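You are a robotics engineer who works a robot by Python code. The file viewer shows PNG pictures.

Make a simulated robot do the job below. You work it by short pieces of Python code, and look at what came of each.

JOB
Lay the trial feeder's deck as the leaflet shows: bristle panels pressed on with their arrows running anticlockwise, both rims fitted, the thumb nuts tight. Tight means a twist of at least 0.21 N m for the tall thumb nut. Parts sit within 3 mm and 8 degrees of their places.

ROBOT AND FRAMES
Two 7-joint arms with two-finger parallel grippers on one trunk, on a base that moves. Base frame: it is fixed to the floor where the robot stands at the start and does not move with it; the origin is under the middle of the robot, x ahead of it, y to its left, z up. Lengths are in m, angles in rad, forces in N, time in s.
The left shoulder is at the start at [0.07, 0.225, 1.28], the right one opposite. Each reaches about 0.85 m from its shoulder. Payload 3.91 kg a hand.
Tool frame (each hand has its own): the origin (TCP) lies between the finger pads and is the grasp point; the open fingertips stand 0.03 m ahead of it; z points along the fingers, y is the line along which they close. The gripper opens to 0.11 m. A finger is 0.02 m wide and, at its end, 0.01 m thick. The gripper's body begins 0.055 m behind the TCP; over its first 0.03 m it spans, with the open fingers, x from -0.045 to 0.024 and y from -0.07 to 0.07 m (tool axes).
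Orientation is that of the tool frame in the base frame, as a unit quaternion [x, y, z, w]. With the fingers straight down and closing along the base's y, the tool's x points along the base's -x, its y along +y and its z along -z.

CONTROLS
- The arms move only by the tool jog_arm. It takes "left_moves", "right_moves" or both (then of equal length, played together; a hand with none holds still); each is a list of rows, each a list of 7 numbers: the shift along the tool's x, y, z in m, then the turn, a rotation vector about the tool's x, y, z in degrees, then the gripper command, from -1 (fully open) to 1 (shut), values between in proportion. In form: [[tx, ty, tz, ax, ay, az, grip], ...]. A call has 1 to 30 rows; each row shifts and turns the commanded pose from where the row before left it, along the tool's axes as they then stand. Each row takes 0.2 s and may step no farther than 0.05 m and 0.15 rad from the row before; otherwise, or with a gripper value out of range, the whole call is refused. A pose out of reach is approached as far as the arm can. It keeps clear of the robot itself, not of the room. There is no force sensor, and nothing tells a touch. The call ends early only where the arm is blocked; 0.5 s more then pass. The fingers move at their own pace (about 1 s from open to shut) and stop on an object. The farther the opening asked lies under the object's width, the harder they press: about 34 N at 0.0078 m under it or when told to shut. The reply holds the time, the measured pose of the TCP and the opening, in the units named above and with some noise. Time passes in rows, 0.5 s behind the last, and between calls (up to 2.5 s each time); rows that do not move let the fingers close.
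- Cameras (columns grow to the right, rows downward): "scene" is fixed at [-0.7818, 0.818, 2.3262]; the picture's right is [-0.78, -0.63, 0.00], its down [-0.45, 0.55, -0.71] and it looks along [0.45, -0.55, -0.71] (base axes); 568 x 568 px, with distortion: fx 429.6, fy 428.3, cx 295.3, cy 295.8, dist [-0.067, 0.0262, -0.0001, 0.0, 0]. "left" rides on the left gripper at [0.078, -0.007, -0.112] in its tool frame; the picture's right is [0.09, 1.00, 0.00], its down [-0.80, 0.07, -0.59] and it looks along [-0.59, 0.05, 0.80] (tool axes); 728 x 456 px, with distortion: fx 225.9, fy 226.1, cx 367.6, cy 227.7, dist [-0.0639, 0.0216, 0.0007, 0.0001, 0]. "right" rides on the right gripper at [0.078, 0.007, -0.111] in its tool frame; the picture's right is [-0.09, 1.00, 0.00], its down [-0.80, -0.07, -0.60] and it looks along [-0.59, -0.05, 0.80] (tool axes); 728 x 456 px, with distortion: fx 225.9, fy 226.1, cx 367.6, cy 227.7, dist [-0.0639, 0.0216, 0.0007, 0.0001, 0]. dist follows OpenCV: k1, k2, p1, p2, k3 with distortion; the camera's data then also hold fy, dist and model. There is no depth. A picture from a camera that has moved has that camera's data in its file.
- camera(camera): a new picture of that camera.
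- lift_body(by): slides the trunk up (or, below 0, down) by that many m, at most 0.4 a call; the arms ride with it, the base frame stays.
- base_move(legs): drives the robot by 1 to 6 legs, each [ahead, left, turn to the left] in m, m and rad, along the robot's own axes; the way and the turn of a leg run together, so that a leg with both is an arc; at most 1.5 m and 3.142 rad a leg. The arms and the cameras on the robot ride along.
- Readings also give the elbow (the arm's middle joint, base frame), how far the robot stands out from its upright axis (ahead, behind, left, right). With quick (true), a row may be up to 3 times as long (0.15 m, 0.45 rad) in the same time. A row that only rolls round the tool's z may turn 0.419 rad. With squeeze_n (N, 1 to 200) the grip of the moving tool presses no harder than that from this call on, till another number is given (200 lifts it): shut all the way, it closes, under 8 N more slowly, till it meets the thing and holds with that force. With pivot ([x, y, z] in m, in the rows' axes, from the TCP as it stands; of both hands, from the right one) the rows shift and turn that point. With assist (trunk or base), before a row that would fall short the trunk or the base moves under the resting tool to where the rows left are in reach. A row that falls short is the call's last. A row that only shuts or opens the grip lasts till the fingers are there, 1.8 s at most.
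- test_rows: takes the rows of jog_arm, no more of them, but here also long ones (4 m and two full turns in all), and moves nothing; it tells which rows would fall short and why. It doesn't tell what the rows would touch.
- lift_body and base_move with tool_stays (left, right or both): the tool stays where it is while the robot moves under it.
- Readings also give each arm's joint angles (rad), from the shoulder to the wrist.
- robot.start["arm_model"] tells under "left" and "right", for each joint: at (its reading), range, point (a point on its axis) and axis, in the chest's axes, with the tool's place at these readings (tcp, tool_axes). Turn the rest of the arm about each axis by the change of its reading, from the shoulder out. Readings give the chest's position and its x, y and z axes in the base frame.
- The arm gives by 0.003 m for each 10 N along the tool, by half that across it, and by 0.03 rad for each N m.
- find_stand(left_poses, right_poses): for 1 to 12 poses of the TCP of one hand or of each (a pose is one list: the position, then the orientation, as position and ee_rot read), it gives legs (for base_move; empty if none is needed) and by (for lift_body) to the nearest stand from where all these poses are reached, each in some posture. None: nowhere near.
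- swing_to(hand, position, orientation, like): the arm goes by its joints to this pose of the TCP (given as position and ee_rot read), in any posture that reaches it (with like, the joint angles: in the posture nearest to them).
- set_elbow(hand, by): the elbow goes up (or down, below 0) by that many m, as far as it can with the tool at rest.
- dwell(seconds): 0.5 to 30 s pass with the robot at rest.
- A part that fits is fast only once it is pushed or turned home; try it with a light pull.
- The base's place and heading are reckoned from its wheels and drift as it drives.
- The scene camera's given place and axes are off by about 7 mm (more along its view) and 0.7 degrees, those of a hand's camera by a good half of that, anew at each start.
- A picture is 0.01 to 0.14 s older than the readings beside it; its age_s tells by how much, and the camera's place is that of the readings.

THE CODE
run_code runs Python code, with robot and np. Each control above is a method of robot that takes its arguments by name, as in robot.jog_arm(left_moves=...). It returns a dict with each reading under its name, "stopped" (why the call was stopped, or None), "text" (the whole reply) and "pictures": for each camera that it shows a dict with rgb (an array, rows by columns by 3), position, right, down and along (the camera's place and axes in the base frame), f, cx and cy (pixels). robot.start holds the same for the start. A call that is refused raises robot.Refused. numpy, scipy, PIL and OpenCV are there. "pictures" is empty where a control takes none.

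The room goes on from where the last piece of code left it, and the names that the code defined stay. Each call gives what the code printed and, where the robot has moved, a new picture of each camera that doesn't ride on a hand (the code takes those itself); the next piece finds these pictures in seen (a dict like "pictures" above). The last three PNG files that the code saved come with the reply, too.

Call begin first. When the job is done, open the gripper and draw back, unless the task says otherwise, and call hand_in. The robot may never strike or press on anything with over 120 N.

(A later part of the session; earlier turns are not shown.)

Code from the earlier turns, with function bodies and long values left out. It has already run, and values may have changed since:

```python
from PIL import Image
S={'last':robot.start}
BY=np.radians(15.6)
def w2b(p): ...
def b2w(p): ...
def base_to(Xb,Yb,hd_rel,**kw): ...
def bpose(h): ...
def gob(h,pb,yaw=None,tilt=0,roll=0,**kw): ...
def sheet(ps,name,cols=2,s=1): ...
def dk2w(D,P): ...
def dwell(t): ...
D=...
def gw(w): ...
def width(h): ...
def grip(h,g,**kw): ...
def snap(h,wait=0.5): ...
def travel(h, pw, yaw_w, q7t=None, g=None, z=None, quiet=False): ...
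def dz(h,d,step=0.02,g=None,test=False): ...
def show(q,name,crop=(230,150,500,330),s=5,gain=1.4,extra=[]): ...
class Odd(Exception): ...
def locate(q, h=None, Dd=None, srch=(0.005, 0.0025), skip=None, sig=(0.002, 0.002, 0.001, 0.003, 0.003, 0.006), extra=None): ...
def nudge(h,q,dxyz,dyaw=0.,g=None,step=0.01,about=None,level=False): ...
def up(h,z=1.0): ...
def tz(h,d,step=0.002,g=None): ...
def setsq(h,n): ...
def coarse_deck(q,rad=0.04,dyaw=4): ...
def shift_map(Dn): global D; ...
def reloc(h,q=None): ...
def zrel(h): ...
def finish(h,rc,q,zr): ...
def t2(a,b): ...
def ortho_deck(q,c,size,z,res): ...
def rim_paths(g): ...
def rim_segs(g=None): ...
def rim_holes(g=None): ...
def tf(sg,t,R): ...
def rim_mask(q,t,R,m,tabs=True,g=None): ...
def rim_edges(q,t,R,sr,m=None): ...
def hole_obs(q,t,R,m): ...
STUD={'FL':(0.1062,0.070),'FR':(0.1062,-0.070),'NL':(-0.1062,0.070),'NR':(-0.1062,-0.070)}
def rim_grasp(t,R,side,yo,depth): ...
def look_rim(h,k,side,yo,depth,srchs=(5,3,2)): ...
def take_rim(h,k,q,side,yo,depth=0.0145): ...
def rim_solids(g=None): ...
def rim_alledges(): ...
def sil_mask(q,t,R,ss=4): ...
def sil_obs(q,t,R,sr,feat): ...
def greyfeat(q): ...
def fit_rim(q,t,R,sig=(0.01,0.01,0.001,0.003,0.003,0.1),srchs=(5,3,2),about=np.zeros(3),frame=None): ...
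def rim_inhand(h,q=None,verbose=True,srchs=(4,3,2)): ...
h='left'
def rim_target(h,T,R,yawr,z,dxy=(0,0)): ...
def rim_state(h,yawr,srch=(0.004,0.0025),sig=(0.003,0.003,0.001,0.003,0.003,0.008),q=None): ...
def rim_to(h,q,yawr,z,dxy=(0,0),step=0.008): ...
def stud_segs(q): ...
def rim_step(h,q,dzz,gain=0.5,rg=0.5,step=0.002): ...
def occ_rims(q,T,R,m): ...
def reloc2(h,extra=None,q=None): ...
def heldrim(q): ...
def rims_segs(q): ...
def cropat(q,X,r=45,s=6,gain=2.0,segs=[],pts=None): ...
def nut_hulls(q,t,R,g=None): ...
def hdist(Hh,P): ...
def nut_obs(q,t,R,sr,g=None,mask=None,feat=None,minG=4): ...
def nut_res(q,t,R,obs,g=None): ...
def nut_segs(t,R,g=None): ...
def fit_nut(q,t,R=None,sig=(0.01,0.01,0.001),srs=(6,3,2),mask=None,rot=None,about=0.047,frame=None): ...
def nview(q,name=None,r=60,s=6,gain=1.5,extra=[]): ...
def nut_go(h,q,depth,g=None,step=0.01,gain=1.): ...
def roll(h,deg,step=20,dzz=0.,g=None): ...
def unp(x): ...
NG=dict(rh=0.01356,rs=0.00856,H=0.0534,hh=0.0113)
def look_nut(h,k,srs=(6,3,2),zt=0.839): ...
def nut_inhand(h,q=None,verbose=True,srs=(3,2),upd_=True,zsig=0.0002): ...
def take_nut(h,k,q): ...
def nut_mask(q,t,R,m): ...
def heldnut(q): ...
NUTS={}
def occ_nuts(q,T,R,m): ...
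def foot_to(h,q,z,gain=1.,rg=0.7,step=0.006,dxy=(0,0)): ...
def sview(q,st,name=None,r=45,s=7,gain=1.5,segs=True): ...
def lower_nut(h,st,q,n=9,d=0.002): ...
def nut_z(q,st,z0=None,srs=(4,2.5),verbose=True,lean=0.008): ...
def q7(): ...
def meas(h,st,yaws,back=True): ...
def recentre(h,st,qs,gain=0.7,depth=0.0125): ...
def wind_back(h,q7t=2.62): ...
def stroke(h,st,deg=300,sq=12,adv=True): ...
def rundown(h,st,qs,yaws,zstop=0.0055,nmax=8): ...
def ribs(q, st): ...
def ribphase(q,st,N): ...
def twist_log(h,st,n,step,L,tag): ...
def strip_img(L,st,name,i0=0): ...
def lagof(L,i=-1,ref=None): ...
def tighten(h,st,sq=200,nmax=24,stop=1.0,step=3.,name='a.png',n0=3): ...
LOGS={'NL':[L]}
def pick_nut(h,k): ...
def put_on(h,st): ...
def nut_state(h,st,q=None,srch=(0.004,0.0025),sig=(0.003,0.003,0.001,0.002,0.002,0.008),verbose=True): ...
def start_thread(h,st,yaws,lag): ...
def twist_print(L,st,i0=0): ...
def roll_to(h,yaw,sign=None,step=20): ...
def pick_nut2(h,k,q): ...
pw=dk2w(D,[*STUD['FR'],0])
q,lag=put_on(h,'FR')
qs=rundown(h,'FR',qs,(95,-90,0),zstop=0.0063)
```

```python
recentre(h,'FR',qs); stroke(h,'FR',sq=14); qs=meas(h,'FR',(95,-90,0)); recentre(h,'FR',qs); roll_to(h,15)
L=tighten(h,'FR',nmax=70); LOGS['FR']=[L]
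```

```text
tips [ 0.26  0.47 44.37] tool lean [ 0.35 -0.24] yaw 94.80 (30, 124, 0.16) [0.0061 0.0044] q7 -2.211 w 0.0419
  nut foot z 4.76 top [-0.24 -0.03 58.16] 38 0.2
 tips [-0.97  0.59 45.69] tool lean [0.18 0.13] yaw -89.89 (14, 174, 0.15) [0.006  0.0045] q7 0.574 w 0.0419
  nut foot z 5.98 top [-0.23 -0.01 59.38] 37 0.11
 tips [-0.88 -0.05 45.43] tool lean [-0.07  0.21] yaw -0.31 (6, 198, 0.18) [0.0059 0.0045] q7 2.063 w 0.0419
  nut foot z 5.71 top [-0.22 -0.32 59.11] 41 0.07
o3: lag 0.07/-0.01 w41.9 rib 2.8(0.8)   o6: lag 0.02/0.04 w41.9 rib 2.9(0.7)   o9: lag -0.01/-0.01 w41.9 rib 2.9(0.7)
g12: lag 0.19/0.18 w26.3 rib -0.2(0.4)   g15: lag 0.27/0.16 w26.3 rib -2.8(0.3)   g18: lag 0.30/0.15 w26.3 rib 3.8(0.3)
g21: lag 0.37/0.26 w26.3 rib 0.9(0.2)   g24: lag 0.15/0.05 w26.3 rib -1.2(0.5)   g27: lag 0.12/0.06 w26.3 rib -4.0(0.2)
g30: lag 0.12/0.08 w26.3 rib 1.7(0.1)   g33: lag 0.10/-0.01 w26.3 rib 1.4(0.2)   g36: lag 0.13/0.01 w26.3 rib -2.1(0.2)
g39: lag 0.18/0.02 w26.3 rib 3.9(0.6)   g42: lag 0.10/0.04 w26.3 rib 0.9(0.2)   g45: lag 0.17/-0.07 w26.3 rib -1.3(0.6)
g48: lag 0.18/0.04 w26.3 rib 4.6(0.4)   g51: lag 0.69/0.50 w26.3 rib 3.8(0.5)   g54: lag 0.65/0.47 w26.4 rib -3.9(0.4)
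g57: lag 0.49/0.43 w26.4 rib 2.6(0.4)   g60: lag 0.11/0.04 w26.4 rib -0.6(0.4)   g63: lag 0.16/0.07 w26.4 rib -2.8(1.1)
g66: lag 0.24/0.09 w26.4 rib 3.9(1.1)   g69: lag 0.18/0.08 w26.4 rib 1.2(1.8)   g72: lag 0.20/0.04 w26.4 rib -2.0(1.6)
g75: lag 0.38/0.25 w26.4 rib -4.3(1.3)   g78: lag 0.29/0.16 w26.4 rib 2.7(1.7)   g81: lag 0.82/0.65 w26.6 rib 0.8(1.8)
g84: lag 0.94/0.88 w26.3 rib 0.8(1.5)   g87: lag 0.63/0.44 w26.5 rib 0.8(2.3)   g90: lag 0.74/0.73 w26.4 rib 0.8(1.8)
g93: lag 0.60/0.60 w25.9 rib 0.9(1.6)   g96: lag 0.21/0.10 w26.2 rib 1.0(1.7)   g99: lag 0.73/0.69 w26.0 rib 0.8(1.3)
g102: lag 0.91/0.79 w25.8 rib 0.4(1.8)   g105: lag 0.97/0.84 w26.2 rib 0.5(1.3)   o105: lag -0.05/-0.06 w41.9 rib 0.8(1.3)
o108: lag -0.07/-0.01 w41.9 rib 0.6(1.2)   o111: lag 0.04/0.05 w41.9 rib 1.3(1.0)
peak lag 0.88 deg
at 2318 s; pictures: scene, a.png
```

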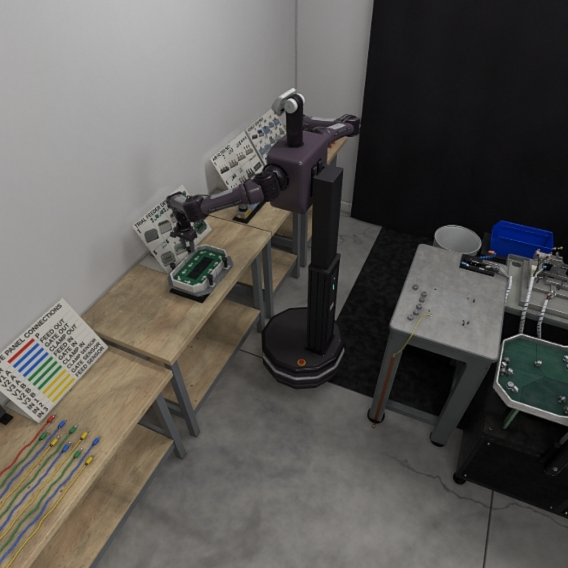

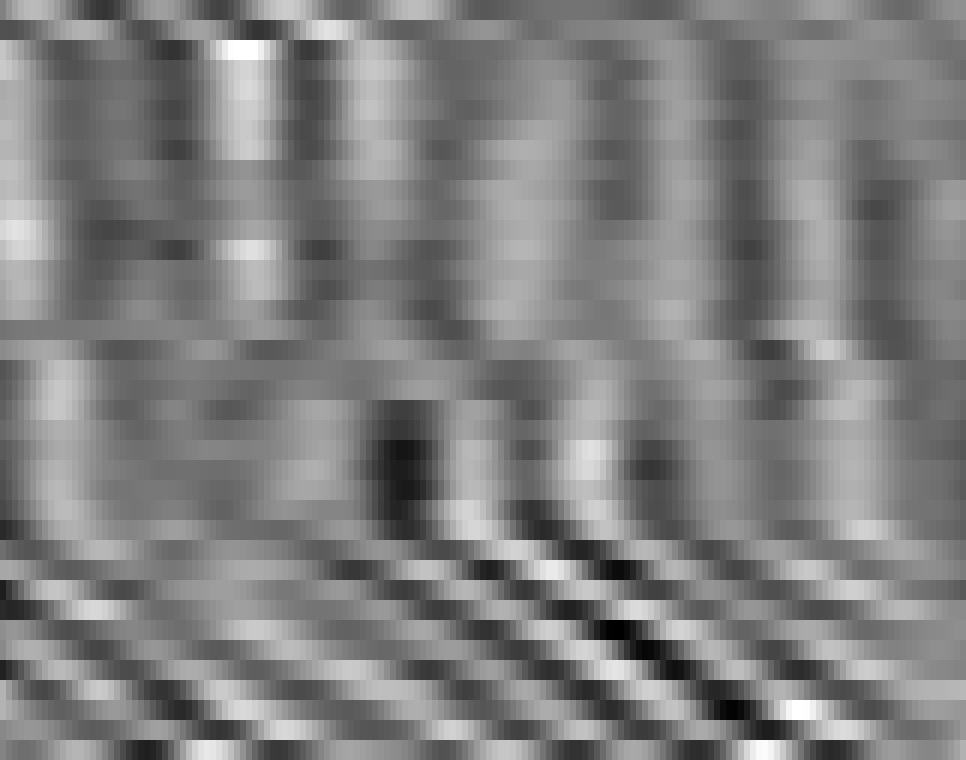

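```python
def tighten(h,st,sq=200,nmax=24,stop=1.0,step=3.,name='a.png',n0=3,nhi=6,nmin=0):
    S['cmd']=0; L=[]; twist_log(h,st,n0,step,L,'open')
    grip(h,gw(0.033)); grip(h,1,squeeze_n=10); setsq(h,sq); hi=0
    for i in range(nmax):
        twist_log(h,st,1,step,L,'grip'); lg=lagof(L); hi+=lg>0.6
        if lg>stop or (hi>=nhi and i>=nmin) or q7()<-2.7: break
    grip(h,gw(0.042),squeeze_n=200); twist_log(h,st,1,0,L,'open'); twist_log(h,st,2,step,L,'open')
    twist_print(L,st); strip_img(L,st,name); print('peak lag %.2f deg'%max(lagof(L,i) for i in range(len(L)))); return L
roll_to(h,-45); q=nut_state(h,'FR'); recentre(h,'FR',[q],gain=0.5)
L=tighten(h,'FR',nmax=24,stop=1.2,nmin=14); LOGS['FR'].append(L)
def go_nut(h,st,yaw):
    tz(h,-0.03,step=0.01); up(h,1.02)
    pw=dk2w(D,[*STUD[st],0]); travel(h,[pw[0],pw[1],1.02],D[3]+np.radians(yaw),g=gw(0.046))
    q=nut_state(h,st); e=q['tipd']-[0,0,0.068]; nudge(h,q,-e); q=nut_state(h,st)
    if np.abs(q['tipd'][:2]).max()>0.003: raise Odd('off centre')
    nudge(h,q,-(q['tipd']-[0,0,NUTS[st]+NG['H']-0.012])*[0.7,0.7,1],step=0.005); q=nut_state(h,st); recentre(h,st,[q],gain=0.6); return q
q=go_nut(h,'FL',-40)
L=tighten(h,'FL',nmax=24,stop=1.2,nmin=12,name='b.png'); LOGS['FL'].append(L)
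```

```text
tips [-0.39 -0.12 45.67] tool lean [-0.17 -0.04] yaw -45.32 (14, 165, 0.21) [0.006  0.0044] q7 1.346 w 0.0419
o3: lag 0.09/0.10 w41.9 rib 2.7(1.4)   o6: lag 0.18/0.23 w41.9 rib 2.5(1.6)   o9: lag -0.12/-0.25 w41.9 rib 2.4(1.1)
g12: lag 0.64/0.69 w26.0 rib 0.7(1.8)   g15: lag 1.00/1.00 w26.1 rib 0.7(1.4)   g18: lag 0.74/0.81 w26.0 rib 0.9(1.5)
g21: lag 0.53/0.53 w26.6 rib 0.8(1.7)   g24: lag 0.69/0.66 w26.3 rib 1.0(1.8)   g27: lag 0.50/0.58 w26.8 rib 1.0(1.6)
g30: lag 0.32/0.35 w26.7 rib 0.6(1.7)   g33: lag 0.25/0.33 w26.3 rib 0.8(2.0)   g36: lag 0.38/0.40 w26.0 rib 0.6(1.5)
g39: lag 0.99/1.08 w26.0 rib 0.6(1.4)   g42: lag 0.89/1.03 w26.1 rib 0.5(1.5)   g45: lag 0.91/0.91 w26.2 rib 0.3(1.0)
g48: lag 0.72/0.79 w26.0 rib 0.5(1.2)   g51: lag 0.84/1.02 w26.4 rib 0.4(0.8)   g54: lag 0.82/0.92 w26.7 rib 0.4(1.0)
o54: lag -0.25/-0.30 w42.6 rib -0.6(0.3)   o57: lag 0.05/0.11 w42.6 rib 1.4(0.6)   o60: lag 0.05/0.11 w42.6 rib -0.3(0.6)
peak lag 1.08 deg
left at [ 0.6492 -0.192   1.0207] yaw -38.6 err [-2.   0.8  0.7] q [ 1.29  0.95 -1.55  1.24 -1.31 -0.09  1.19] t 2350.7
 tips [-3.    1.64 93.53] tool lean [-0.14 -0.04] yaw -40.27 (13, 290, 0.14) [0.0057 0.0048] q7 1.187 w 0.0456
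 tips [ 0.56  0.16 68.51] tool lean [-0.18 -0.03] yaw -40.28 (11, 269, 0.16) [0.0056 0.0049] q7 1.164 w 0.0456
 tips [ 1.16 -0.   45.16] tool lean [-0.12 -0.04] yaw -40.28 (11, 257, 0.21) [0.0057 0.0049] q7 1.141 w 0.0456
o3: lag 0.06/0.14 w45.6 rib 3.5(1.5)   o6: lag 0.04/0.05 w45.6 rib 3.4(2.1)   o9: lag -0.22/-0.14 w45.6 rib 3.3(2.2)
g12: lag 0.39/0.35 w26.1 rib 3.4(2.0)   g15: lag 0.32/0.46 w26.2 rib 3.3(2.1)   g18: lag 0.74/0.77 w26.2 rib 3.2(2.4)
g21: lag 0.65/0.73 w25.8 rib 3.2(2.5)   g24: lag 1.02/1.22 w26.0 rib 3.1(2.7)   g27: lag 0.79/0.88 w26.6 rib 2.9(2.6)
g30: lag 1.15/1.21 w26.3 rib 2.9(2.2)   g33: lag 0.67/0.78 w26.4 rib 2.5(2.4)   g36: lag 0.59/0.50 w26.6 rib 2.7(2.1)
g39: lag 0.75/0.82 w26.4 rib 2.7(1.9)   g42: lag 0.71/0.74 w26.3 rib 2.9(1.9)   g45: lag 0.37/0.49 w26.2 rib 2.5(2.1)
g48: lag 0.51/0.44 w26.3 rib 2.7(1.8)   o48: lag 0.01/-0.04 w41.9 rib 3.3(1.4)   o51: lag -0.03/-0.16 w41.9 rib 3.2(1.1)
o54: lag 0.13/0.14 w41.9 rib 1.9(0.5)
peak lag 1.22 deg
at 2395 s; pictures: scene, a.png, b.png
```

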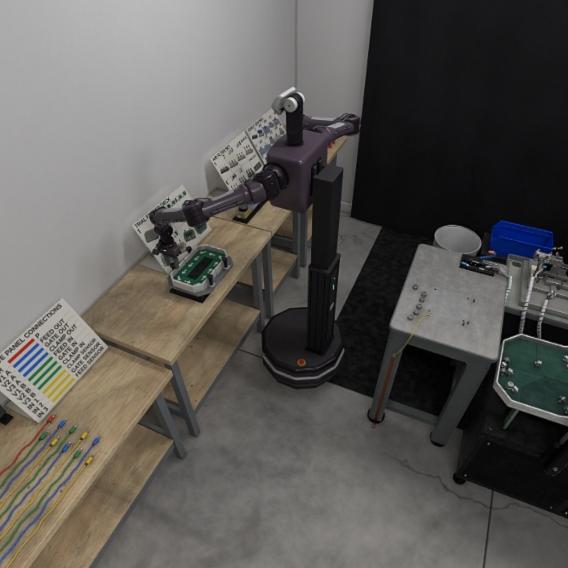

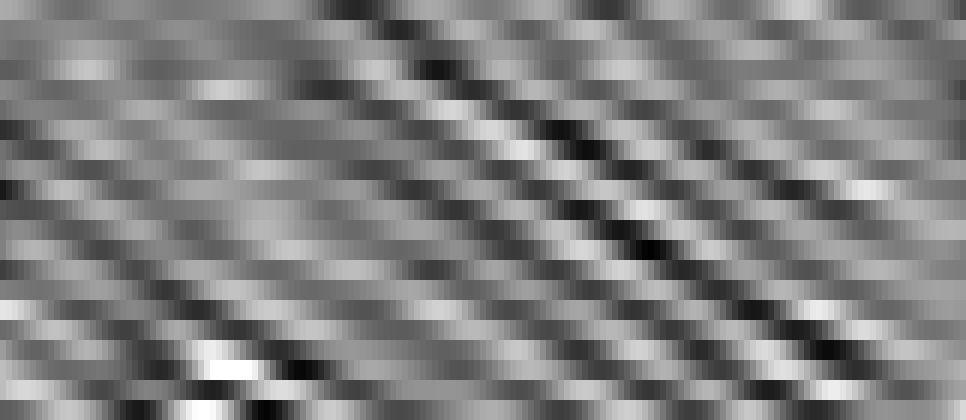

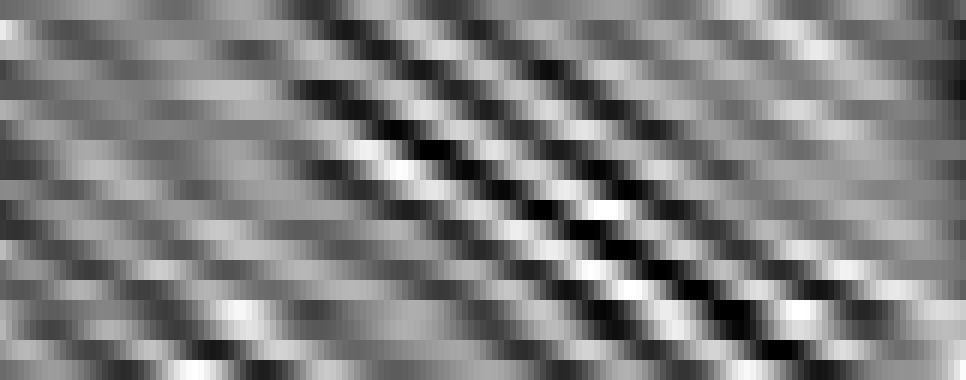

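```python
tz(h,-0.03,step=0.01); up(h,1.04); travel(h,b2w([0.55,-0.24,1.04]),BY-np.radians(100))
base_to(0.105,-0.48,0); travel(h,b2w([0.55,-0.24,1.03]),BY-np.radians(170)); q=reloc(h)
def go_nut(h,st,yaw,rise=True):
    if rise: tz(h,-0.03,step=0.01); up(h,1.02)
    pw=dk2w(D,[*STUD[st],0]); travel(h,[pw[0],pw[1],1.02],D[3]+np.radians(yaw),g=gw(0.046))
    q=nut_state(h,st); e=q['tipd']-[0,0,0.068]; nudge(h,q,-e); q=nut_state(h,st)
    if np.abs(q['tipd'][:2]).max()>0.003: raise Odd('off centre')
    nudge(h,q,-(q['tipd']-[0,0,NUTS[st]+NG['H']-0.012])*[0.7,0.7,1],step=0.005); q=nut_state(h,st); recentre(h,st,[q],gain=0.6); return q
q=go_nut(h,'NL',-90,rise=False)
L=tighten(h,'NL',nmax=30,stop=1.2,nmin=14,name='a.png'); LOGS['NL'].append(L)
q=go_nut(h,'NR',155)
L=tighten(h,'NR',nmax=22,stop=1.2,nmin=14,name='b.png'); LOGS['NR'].append(L)
```

```text
left at [ 0.5495 -0.2402  1.0406] yaw -100.2 err [-0.5 -0.2  0.6] q [ 1.41  1.19 -1.71  1.82 -1.31 -0.14  0.44] t 2397.7
base [ 0.1074 -0.4815] -0.5885057675724306 None
left at [ 0.5515 -0.2414  1.0291] yaw -169.8 err [ 1.5 -1.4 -0.9] q [ 1.44  0.92 -1.78  1.82 -1.28 -0.16 -0.5 ] t 2402.4
(0, 18, 289, 0.12, array([-0.1,  0.3,  0.3]), array([ 0.05, -0.11,  0.03]))
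deck [ 0.5479 -0.2656  0.8969] 1.66 shift [0.9 0.3 0. ] 0.03
left at [ 0.442  -0.198   1.0188] yaw -88.8 err [ 2.3  0.7 -1.2] q [ 1.29  1.29 -1.74  2.18 -1.24 -0.33  0.88] t 2406.0
 tips [ 2.03 -0.46 92.5 ] tool lean [-0.55  0.06] yaw -90.32 (41, 180, 0.19) [0.005  0.0047] q7 0.880 w 0.0459
 tips [-0.12 -0.12 67.64] tool lean [-0.57  0.15] yaw -90.31 (39, 155, 0.18) [0.005  0.0047] q7 0.838 w 0.0459
 tips [-1.43 -0.4  46.8 ] tool lean [-0.58  0.12] yaw -90.31 (35, 136, 0.17) [0.005  0.0047] q7 0.801 w 0.0459
o3: lag 0.08/0.07 w45.9 rib 4.3(1.0)   o6: lag 0.04/-0.02 w45.9 rib 4.7(1.0)   o9: lag 0.14/0.13 w45.9 rib 4.4(0.9)
g12: lag 0.45/0.45 w26.2 rib 4.3(1.2)   g15: lag 0.37/0.28 w25.9 rib 4.4(1.2)   g18: lag 0.68/0.85 w26.1 rib 4.2(0.9)
g21: lag 0.45/0.61 w26.2 rib 4.3(1.0)   g24: lag 0.77/0.78 w26.3 rib 4.4(1.3)   g27: lag 0.42/0.36 w26.4 rib 4.5(1.4)
g30: lag 0.38/0.35 w26.4 rib 4.4(1.2)   g33: lag 0.19/0.33 w26.3 rib 4.6(1.0)   g36: lag 0.03/0.05 w26.0 rib 4.7(1.0)
g39: lag 0.08/0.25 w25.9 rib 4.8(0.6)   g42: lag 0.39/0.36 w26.0 rib 4.2(0.7)   g45: lag 0.36/0.53 w26.0 rib 4.4(0.6)
g48: lag 0.63/0.70 w26.2 rib -3.9(0.4)   g51: lag 0.47/0.42 w26.1 rib -4.4(0.5)   g54: lag 0.42/0.34 w26.2 rib -1.0(0.5)
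g57: lag 0.32/0.42 w26.5 rib -0.6(0.9)   g60: lag 0.41/0.39 w26.5 rib -0.2(0.8)   g63: lag 0.23/0.26 w26.4 rib -0.2(0.9)
g66: lag 0.18/0.18 w26.1 rib 0.1(1.0)   g69: lag -0.17/0.03 w25.9 rib 0.3(1.3)   g72: lag 0.07/0.24 w26.1 rib -0.2(1.1)
g75: lag 0.27/0.37 w26.1 rib -0.0(0.9)   g78: lag 0.93/0.98 w26.2 rib -0.4(0.6)   g81: lag 0.70/0.68 w26.1 rib 0.5(0.5)
g84: lag 0.88/0.98 w26.3 rib -0.1(0.6)   o84: lag -0.05/-0.08 w42.6 rib -1.0(0.2)   o87: lag 0.07/0.13 w42.6 rib -0.1(0.2)
o90: lag -0.28/-0.24 w42.6 rib 0.7(0.5)
peak lag 0.98 deg
left at [ 0.4448 -0.3411  1.0199] yaw 156.5 err [ 1.  -2.5 -0.1] q [ 1.45  0.73 -1.91  2.13 -1.26 -0.3  -0.6 ] t 2481.7
 tips [ 2.49 -2.23 93.63] tool lean [ 0.38 -0.14] yaw 154.81 (10, 269, 0.14) [0.0057 0.0042] q7 -0.600 w 0.0464
 tips [-0.49  1.26 67.97] tool lean [ 0.39 -0.09] yaw 154.84 (7, 226, 0.14) [0.0056 0.0042] q7 -0.653 w 0.0464
 tips [ 0.11 -0.09 46.45] tool lean [ 0.33 -0.16] yaw 154.83 (2, 195, 0.17) [0.0056 0.0042] q7 -0.693 w 0.0464
o3: lag -0.14/0.02 w46.4 rib -0.7(0.7)   o6: lag 0.08/0.13 w46.4 rib -0.2(0.9)   o9: lag 0.03/-0.11 w46.4 rib -1.0(1.0)
g12: lag 0.82/0.80 w26.4 rib -1.6(1.6)   g15: lag 0.49/0.54 w26.3 rib -1.4(1.2)   g18: lag 0.50/0.50 w26.2 rib -1.0(1.1)
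g21: lag 0.52/0.56 w26.1 rib -1.3(1.1)   g24: lag 0.42/0.47 w25.8 rib -1.2(0.9)   g27: lag 0.83/0.75 w25.8 rib -1.1(0.7)
g30: lag 1.10/1.07 w26.0 rib -1.4(0.5)   g33: lag 1.05/1.06 w26.1 rib 2.4(0.4)   g36: lag 1.02/0.98 w26.2 rib 2.7(0.6)
g39: lag 0.90/0.89 w26.6 rib 3.0(0.8)   g42: lag 0.90/0.76 w26.6 rib 2.4(0.7)   g45: lag 0.75/0.63 w26.4 rib 3.0(1.0)
g48: lag 0.65/0.66 w26.3 rib 2.8(0.6)   g51: lag 0.31/0.28 w26.3 rib 2.5(1.2)   g54: lag 0.57/0.50 w25.6 rib 2.7(1.4)
o54: lag 0.06/0.09 w41.9 rib 2.8(1.0)   o57: lag -0.14/-0.15 w41.9 rib 2.9(1.6)   o60: lag 0.12/0.02 w41.9 rib 2.8(2.0)
peak lag 1.07 deg
at 2522 s; pictures: scene, a.png, b.png
```

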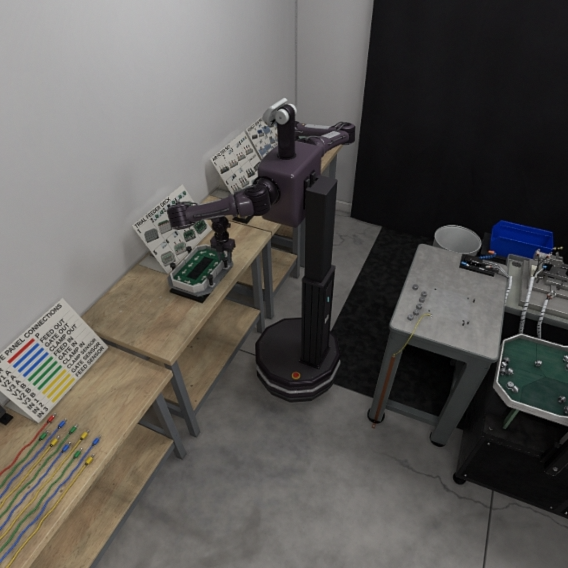

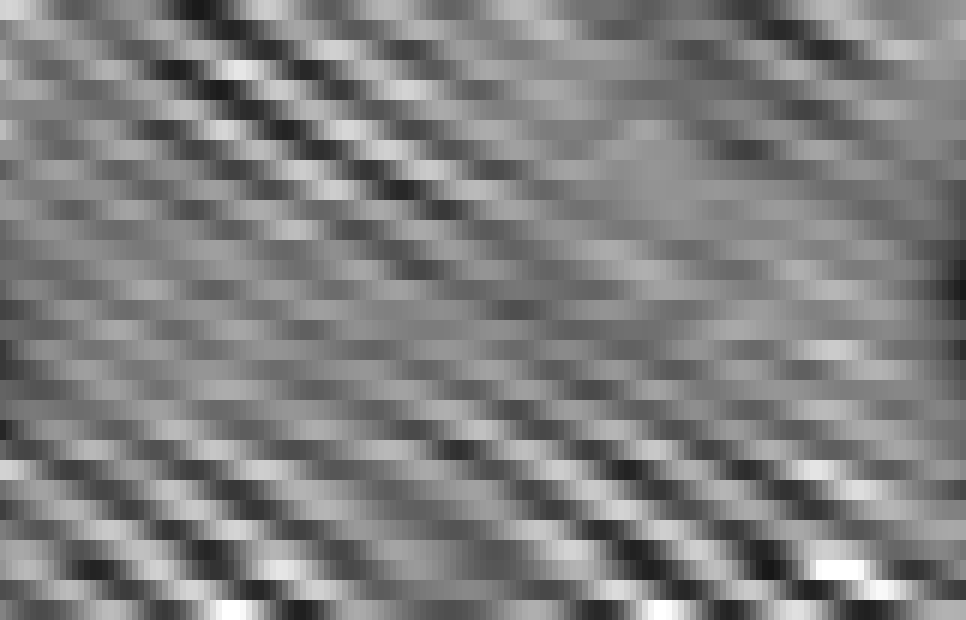

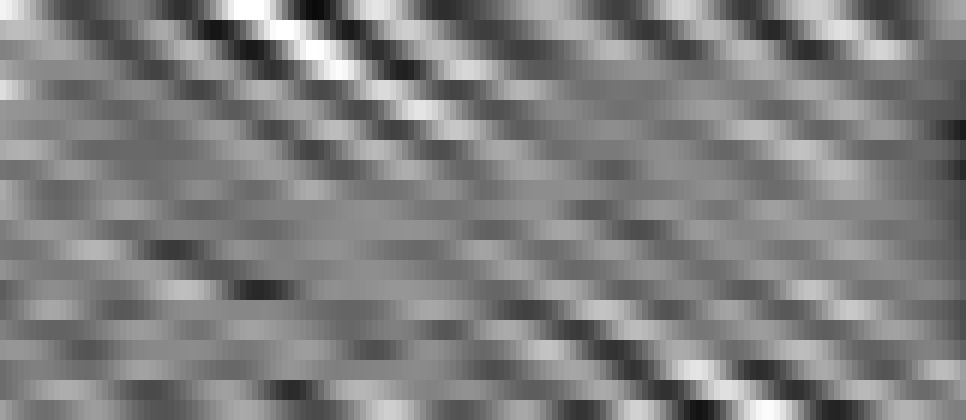

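```python
tz(h,-0.03,step=0.01); up(h,1.06)
travel(h,b2w([0.60,-0.265,1.07]),BY-np.radians(15),g=-1)
gob(h,[0.60,-0.265,1.07],0)
q=snap(h); T,R=locate(q); print(q['dinf']); qf=q
im1=ortho_deck(q,(0,0),(0.36,0.29),0.0184,0.00035)
Image.fromarray(np.clip(im1*1.15,0,255).astype(np.uint8)).save('a.png')
ns=sum([nut_segs(R.apply([*STUD[s_],0.0058])+T,R) for s_ in STUD],[]); q['dbg']=([],np.zeros((0,2)))
show(q,'b.png',crop=(150,200,580,456),s=3,gain=1.2,extra=rims_segs(q)+ns)
gob(h,[0.62,-0.44,1.08],0,tilt=0)
q=snap(h); sheet([q],'c.png',cols=1,s=2)
```

```text
left at [ 0.6001 -0.266   1.0692] yaw -14.9 err [ 0.1 -1.  -0.8] q [ 1.49  0.79 -1.68  1.67 -1.41 -0.08  2.2 ] t 2532.3
left at [ 0.5999 -0.2666  1.0708] yaw -0.2 err [-0.1 -1.6  0.8] q [ 1.46  0.8  -1.64  1.68 -1.43 -0.1   2.45] w 0.1098 t 2533.7
(0, 13, 404, 0.13, array([-1.9, -0.9,  0.2]), array([-0.05,  0.19, -0.02]))
left at [ 0.6207 -0.441   1.078 ] yaw -0.3 err [ 0.7 -1.  -2. ] q [ 1.46  0.28 -1.6   1.37 -1.49 -0.1   2.66] w 0.1098 t 2536.9
at 2538 s; pictures: scene, a.png, b.png, c.png
```

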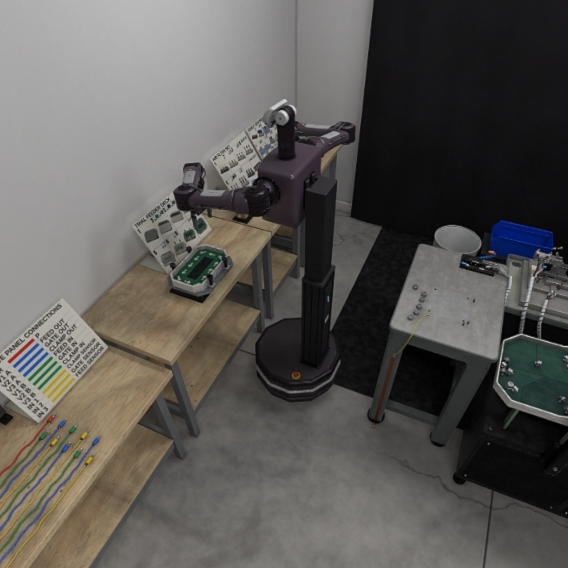

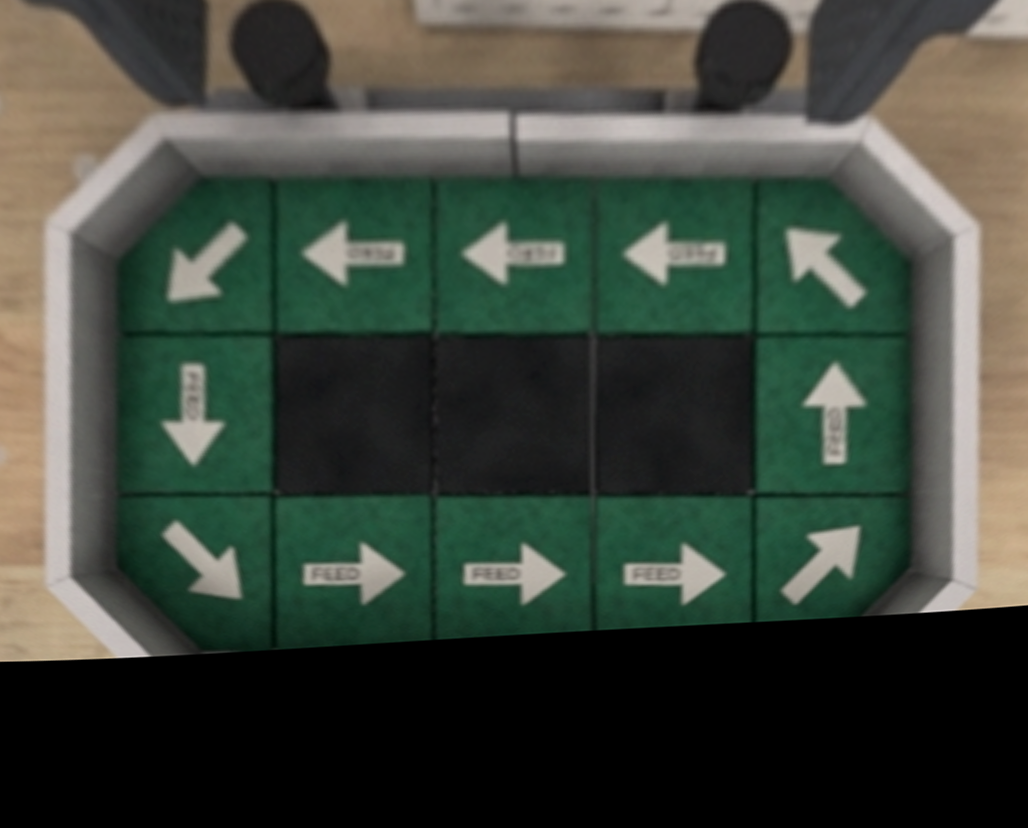

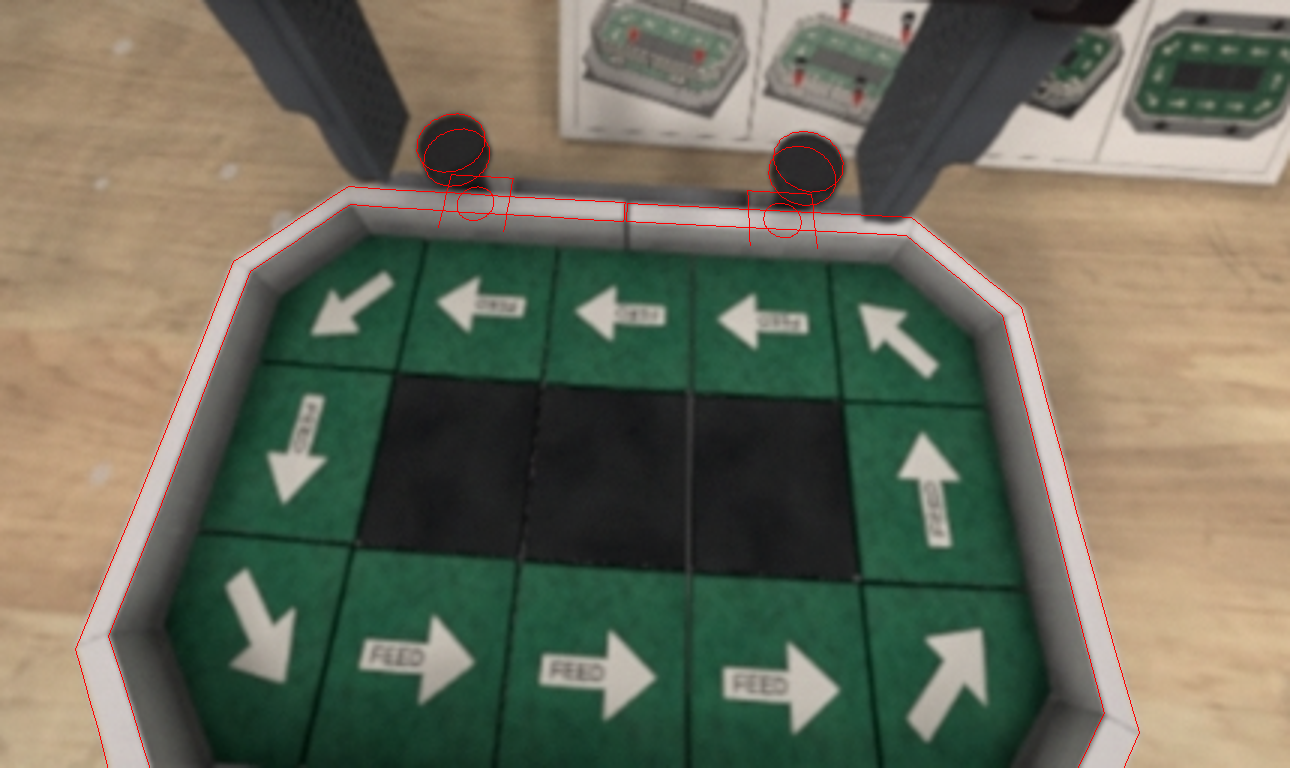

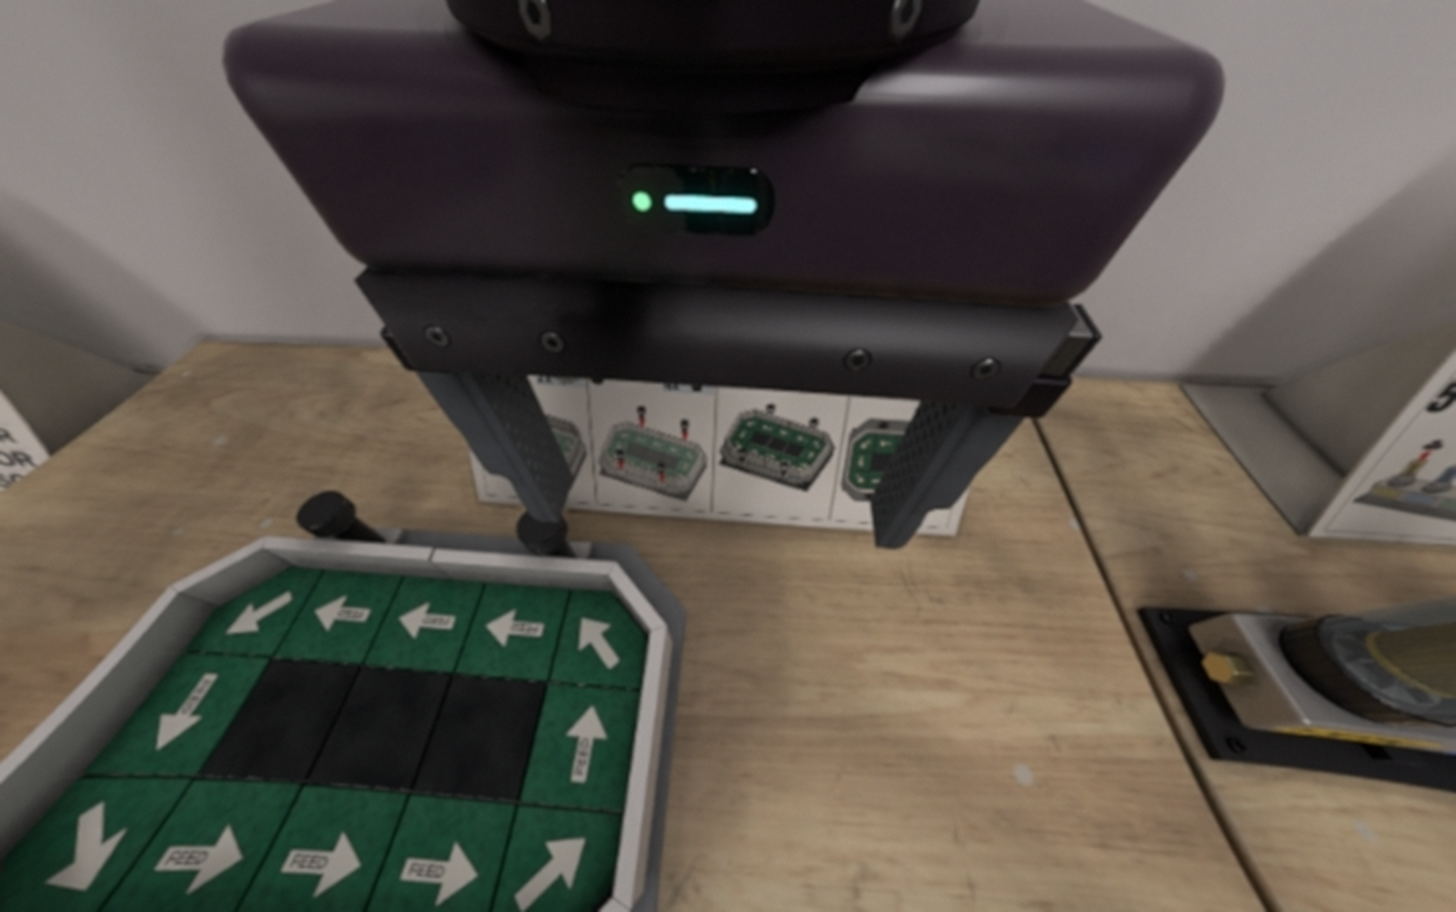

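```python
gob(h,[0.50,-0.28,1.07],-15); q=snap(h); T,R=locate(q); print(q['dinf'])
ns=sum([nut_segs(R.apply([*STUD[s_],0.0058])+T,R) for s_ in STUD],[]); q['dbg']=([],np.zeros((0,2)))
show(q,'a.png',crop=(150,170,580,430),s=3,gain=1.2,extra=rims_segs(q)+ns)
travel(h,b2w([0.46,-0.20,1.07]),BY-np.radians(90))
base_to(-0.02,-0.48,0)
dz(h,0.04); dwell(2)
print(bpose(h)[0],width(h),S['last']['right_gripper_width'],w2b(S['last']['right_position']))
p=robot.camera(camera='scene')['pictures']['scene']['rgb']; p0=robot.start['pictures']['scene']['rgb']
Image.fromarray(np.hstack([p0,p])).resize((1704,852),Image.LANCZOS).save('b.png')
```

```text
left at [ 0.4989 -0.2777  1.0724] yaw -14.7 err [-1.1  2.3  2.4] q [ 1.42  0.95 -1.64  2.08 -1.46 -0.18  2.46] w 0.1098 t 2540.3
(0, 35, 323, 0.16, array([-1.3,  0.2,  0.2]), array([ 0.05,  0.02, -0.03]))
left at [ 0.4597 -0.1992  1.0707] yaw -90.3 err [-0.3  0.8  0.7] q [ 1.49  1.27 -1.74  2.22 -1.38 -0.17  0.94] t 2544.1
base [-0.0189 -0.4801] 0.3855224841499698 None
[ 0.328  -0.1932  1.1078] 0.1098 0.1096 [ 0.2513 -0.976   1.1015]
at 2550 s; pictures: scene, a.png, b.png
```

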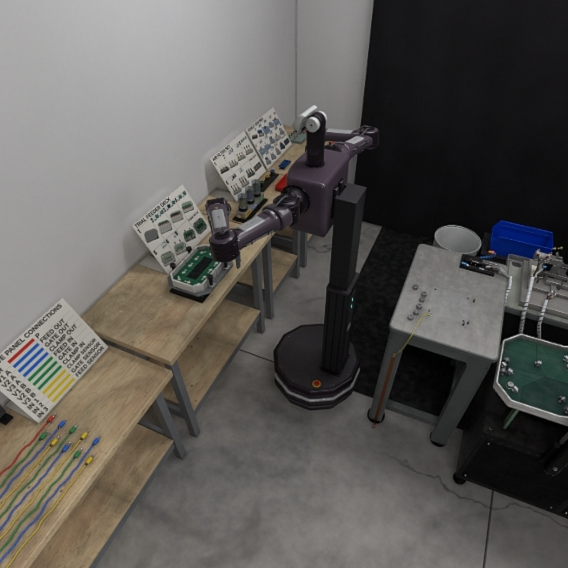

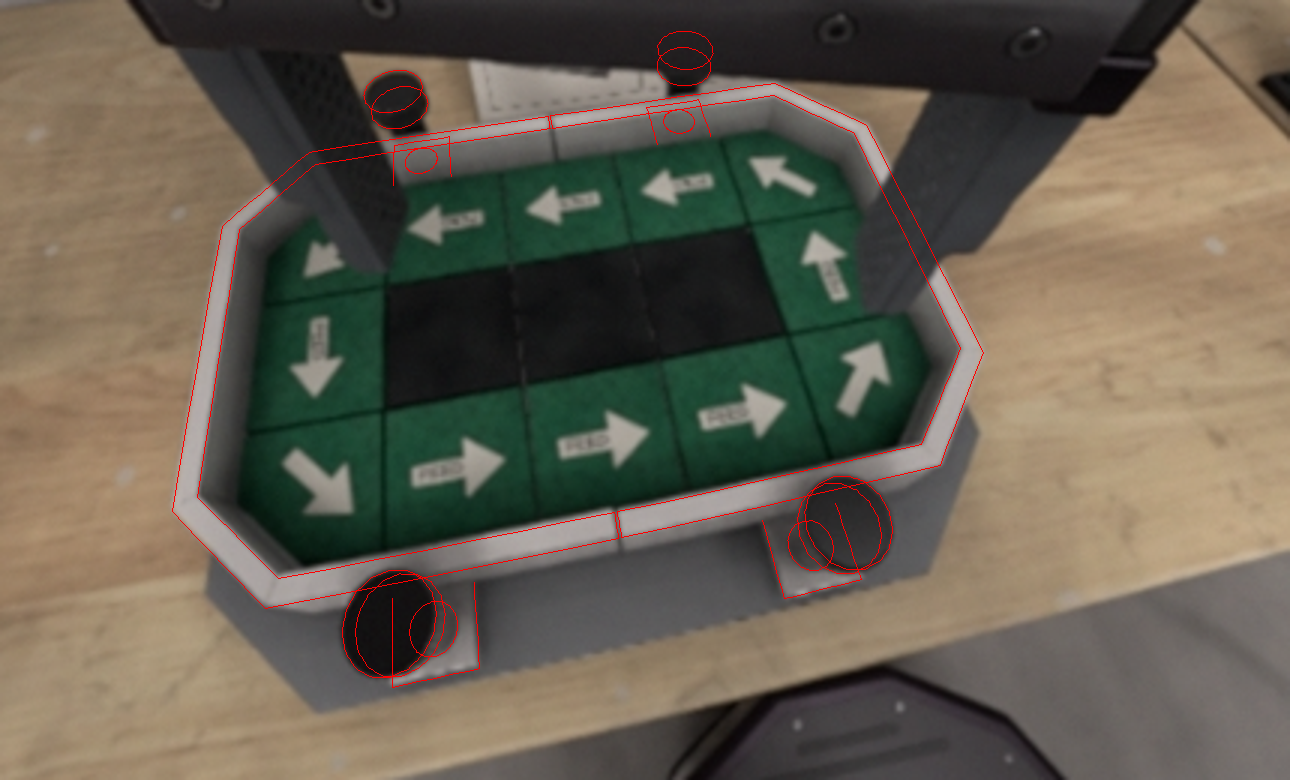

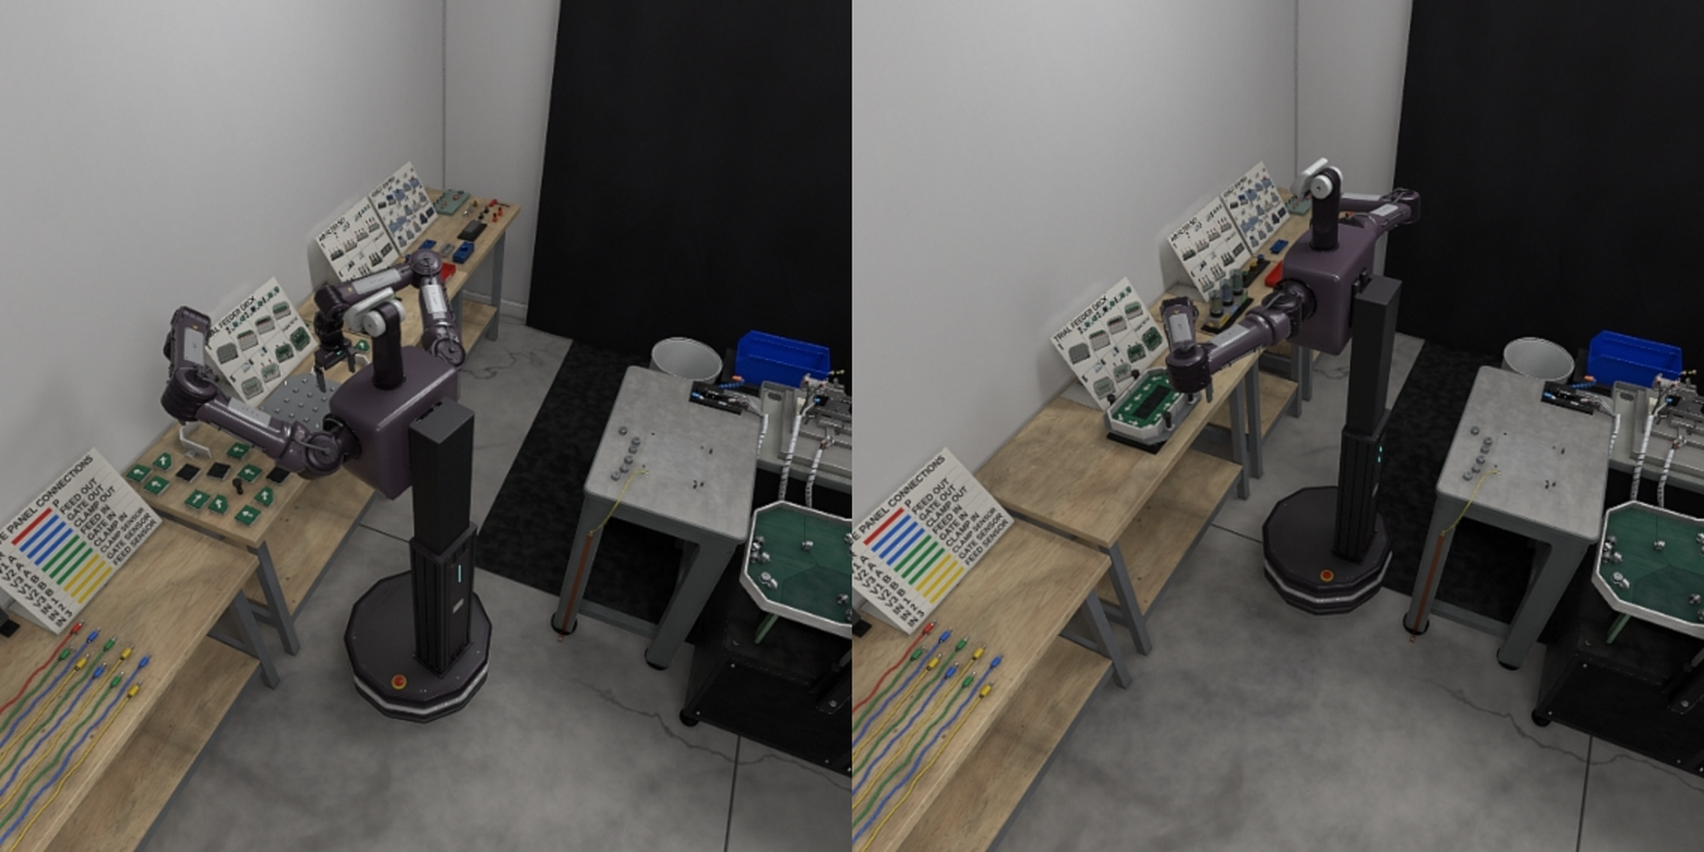

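Request:
hand_in()

```text
Handed in.
```

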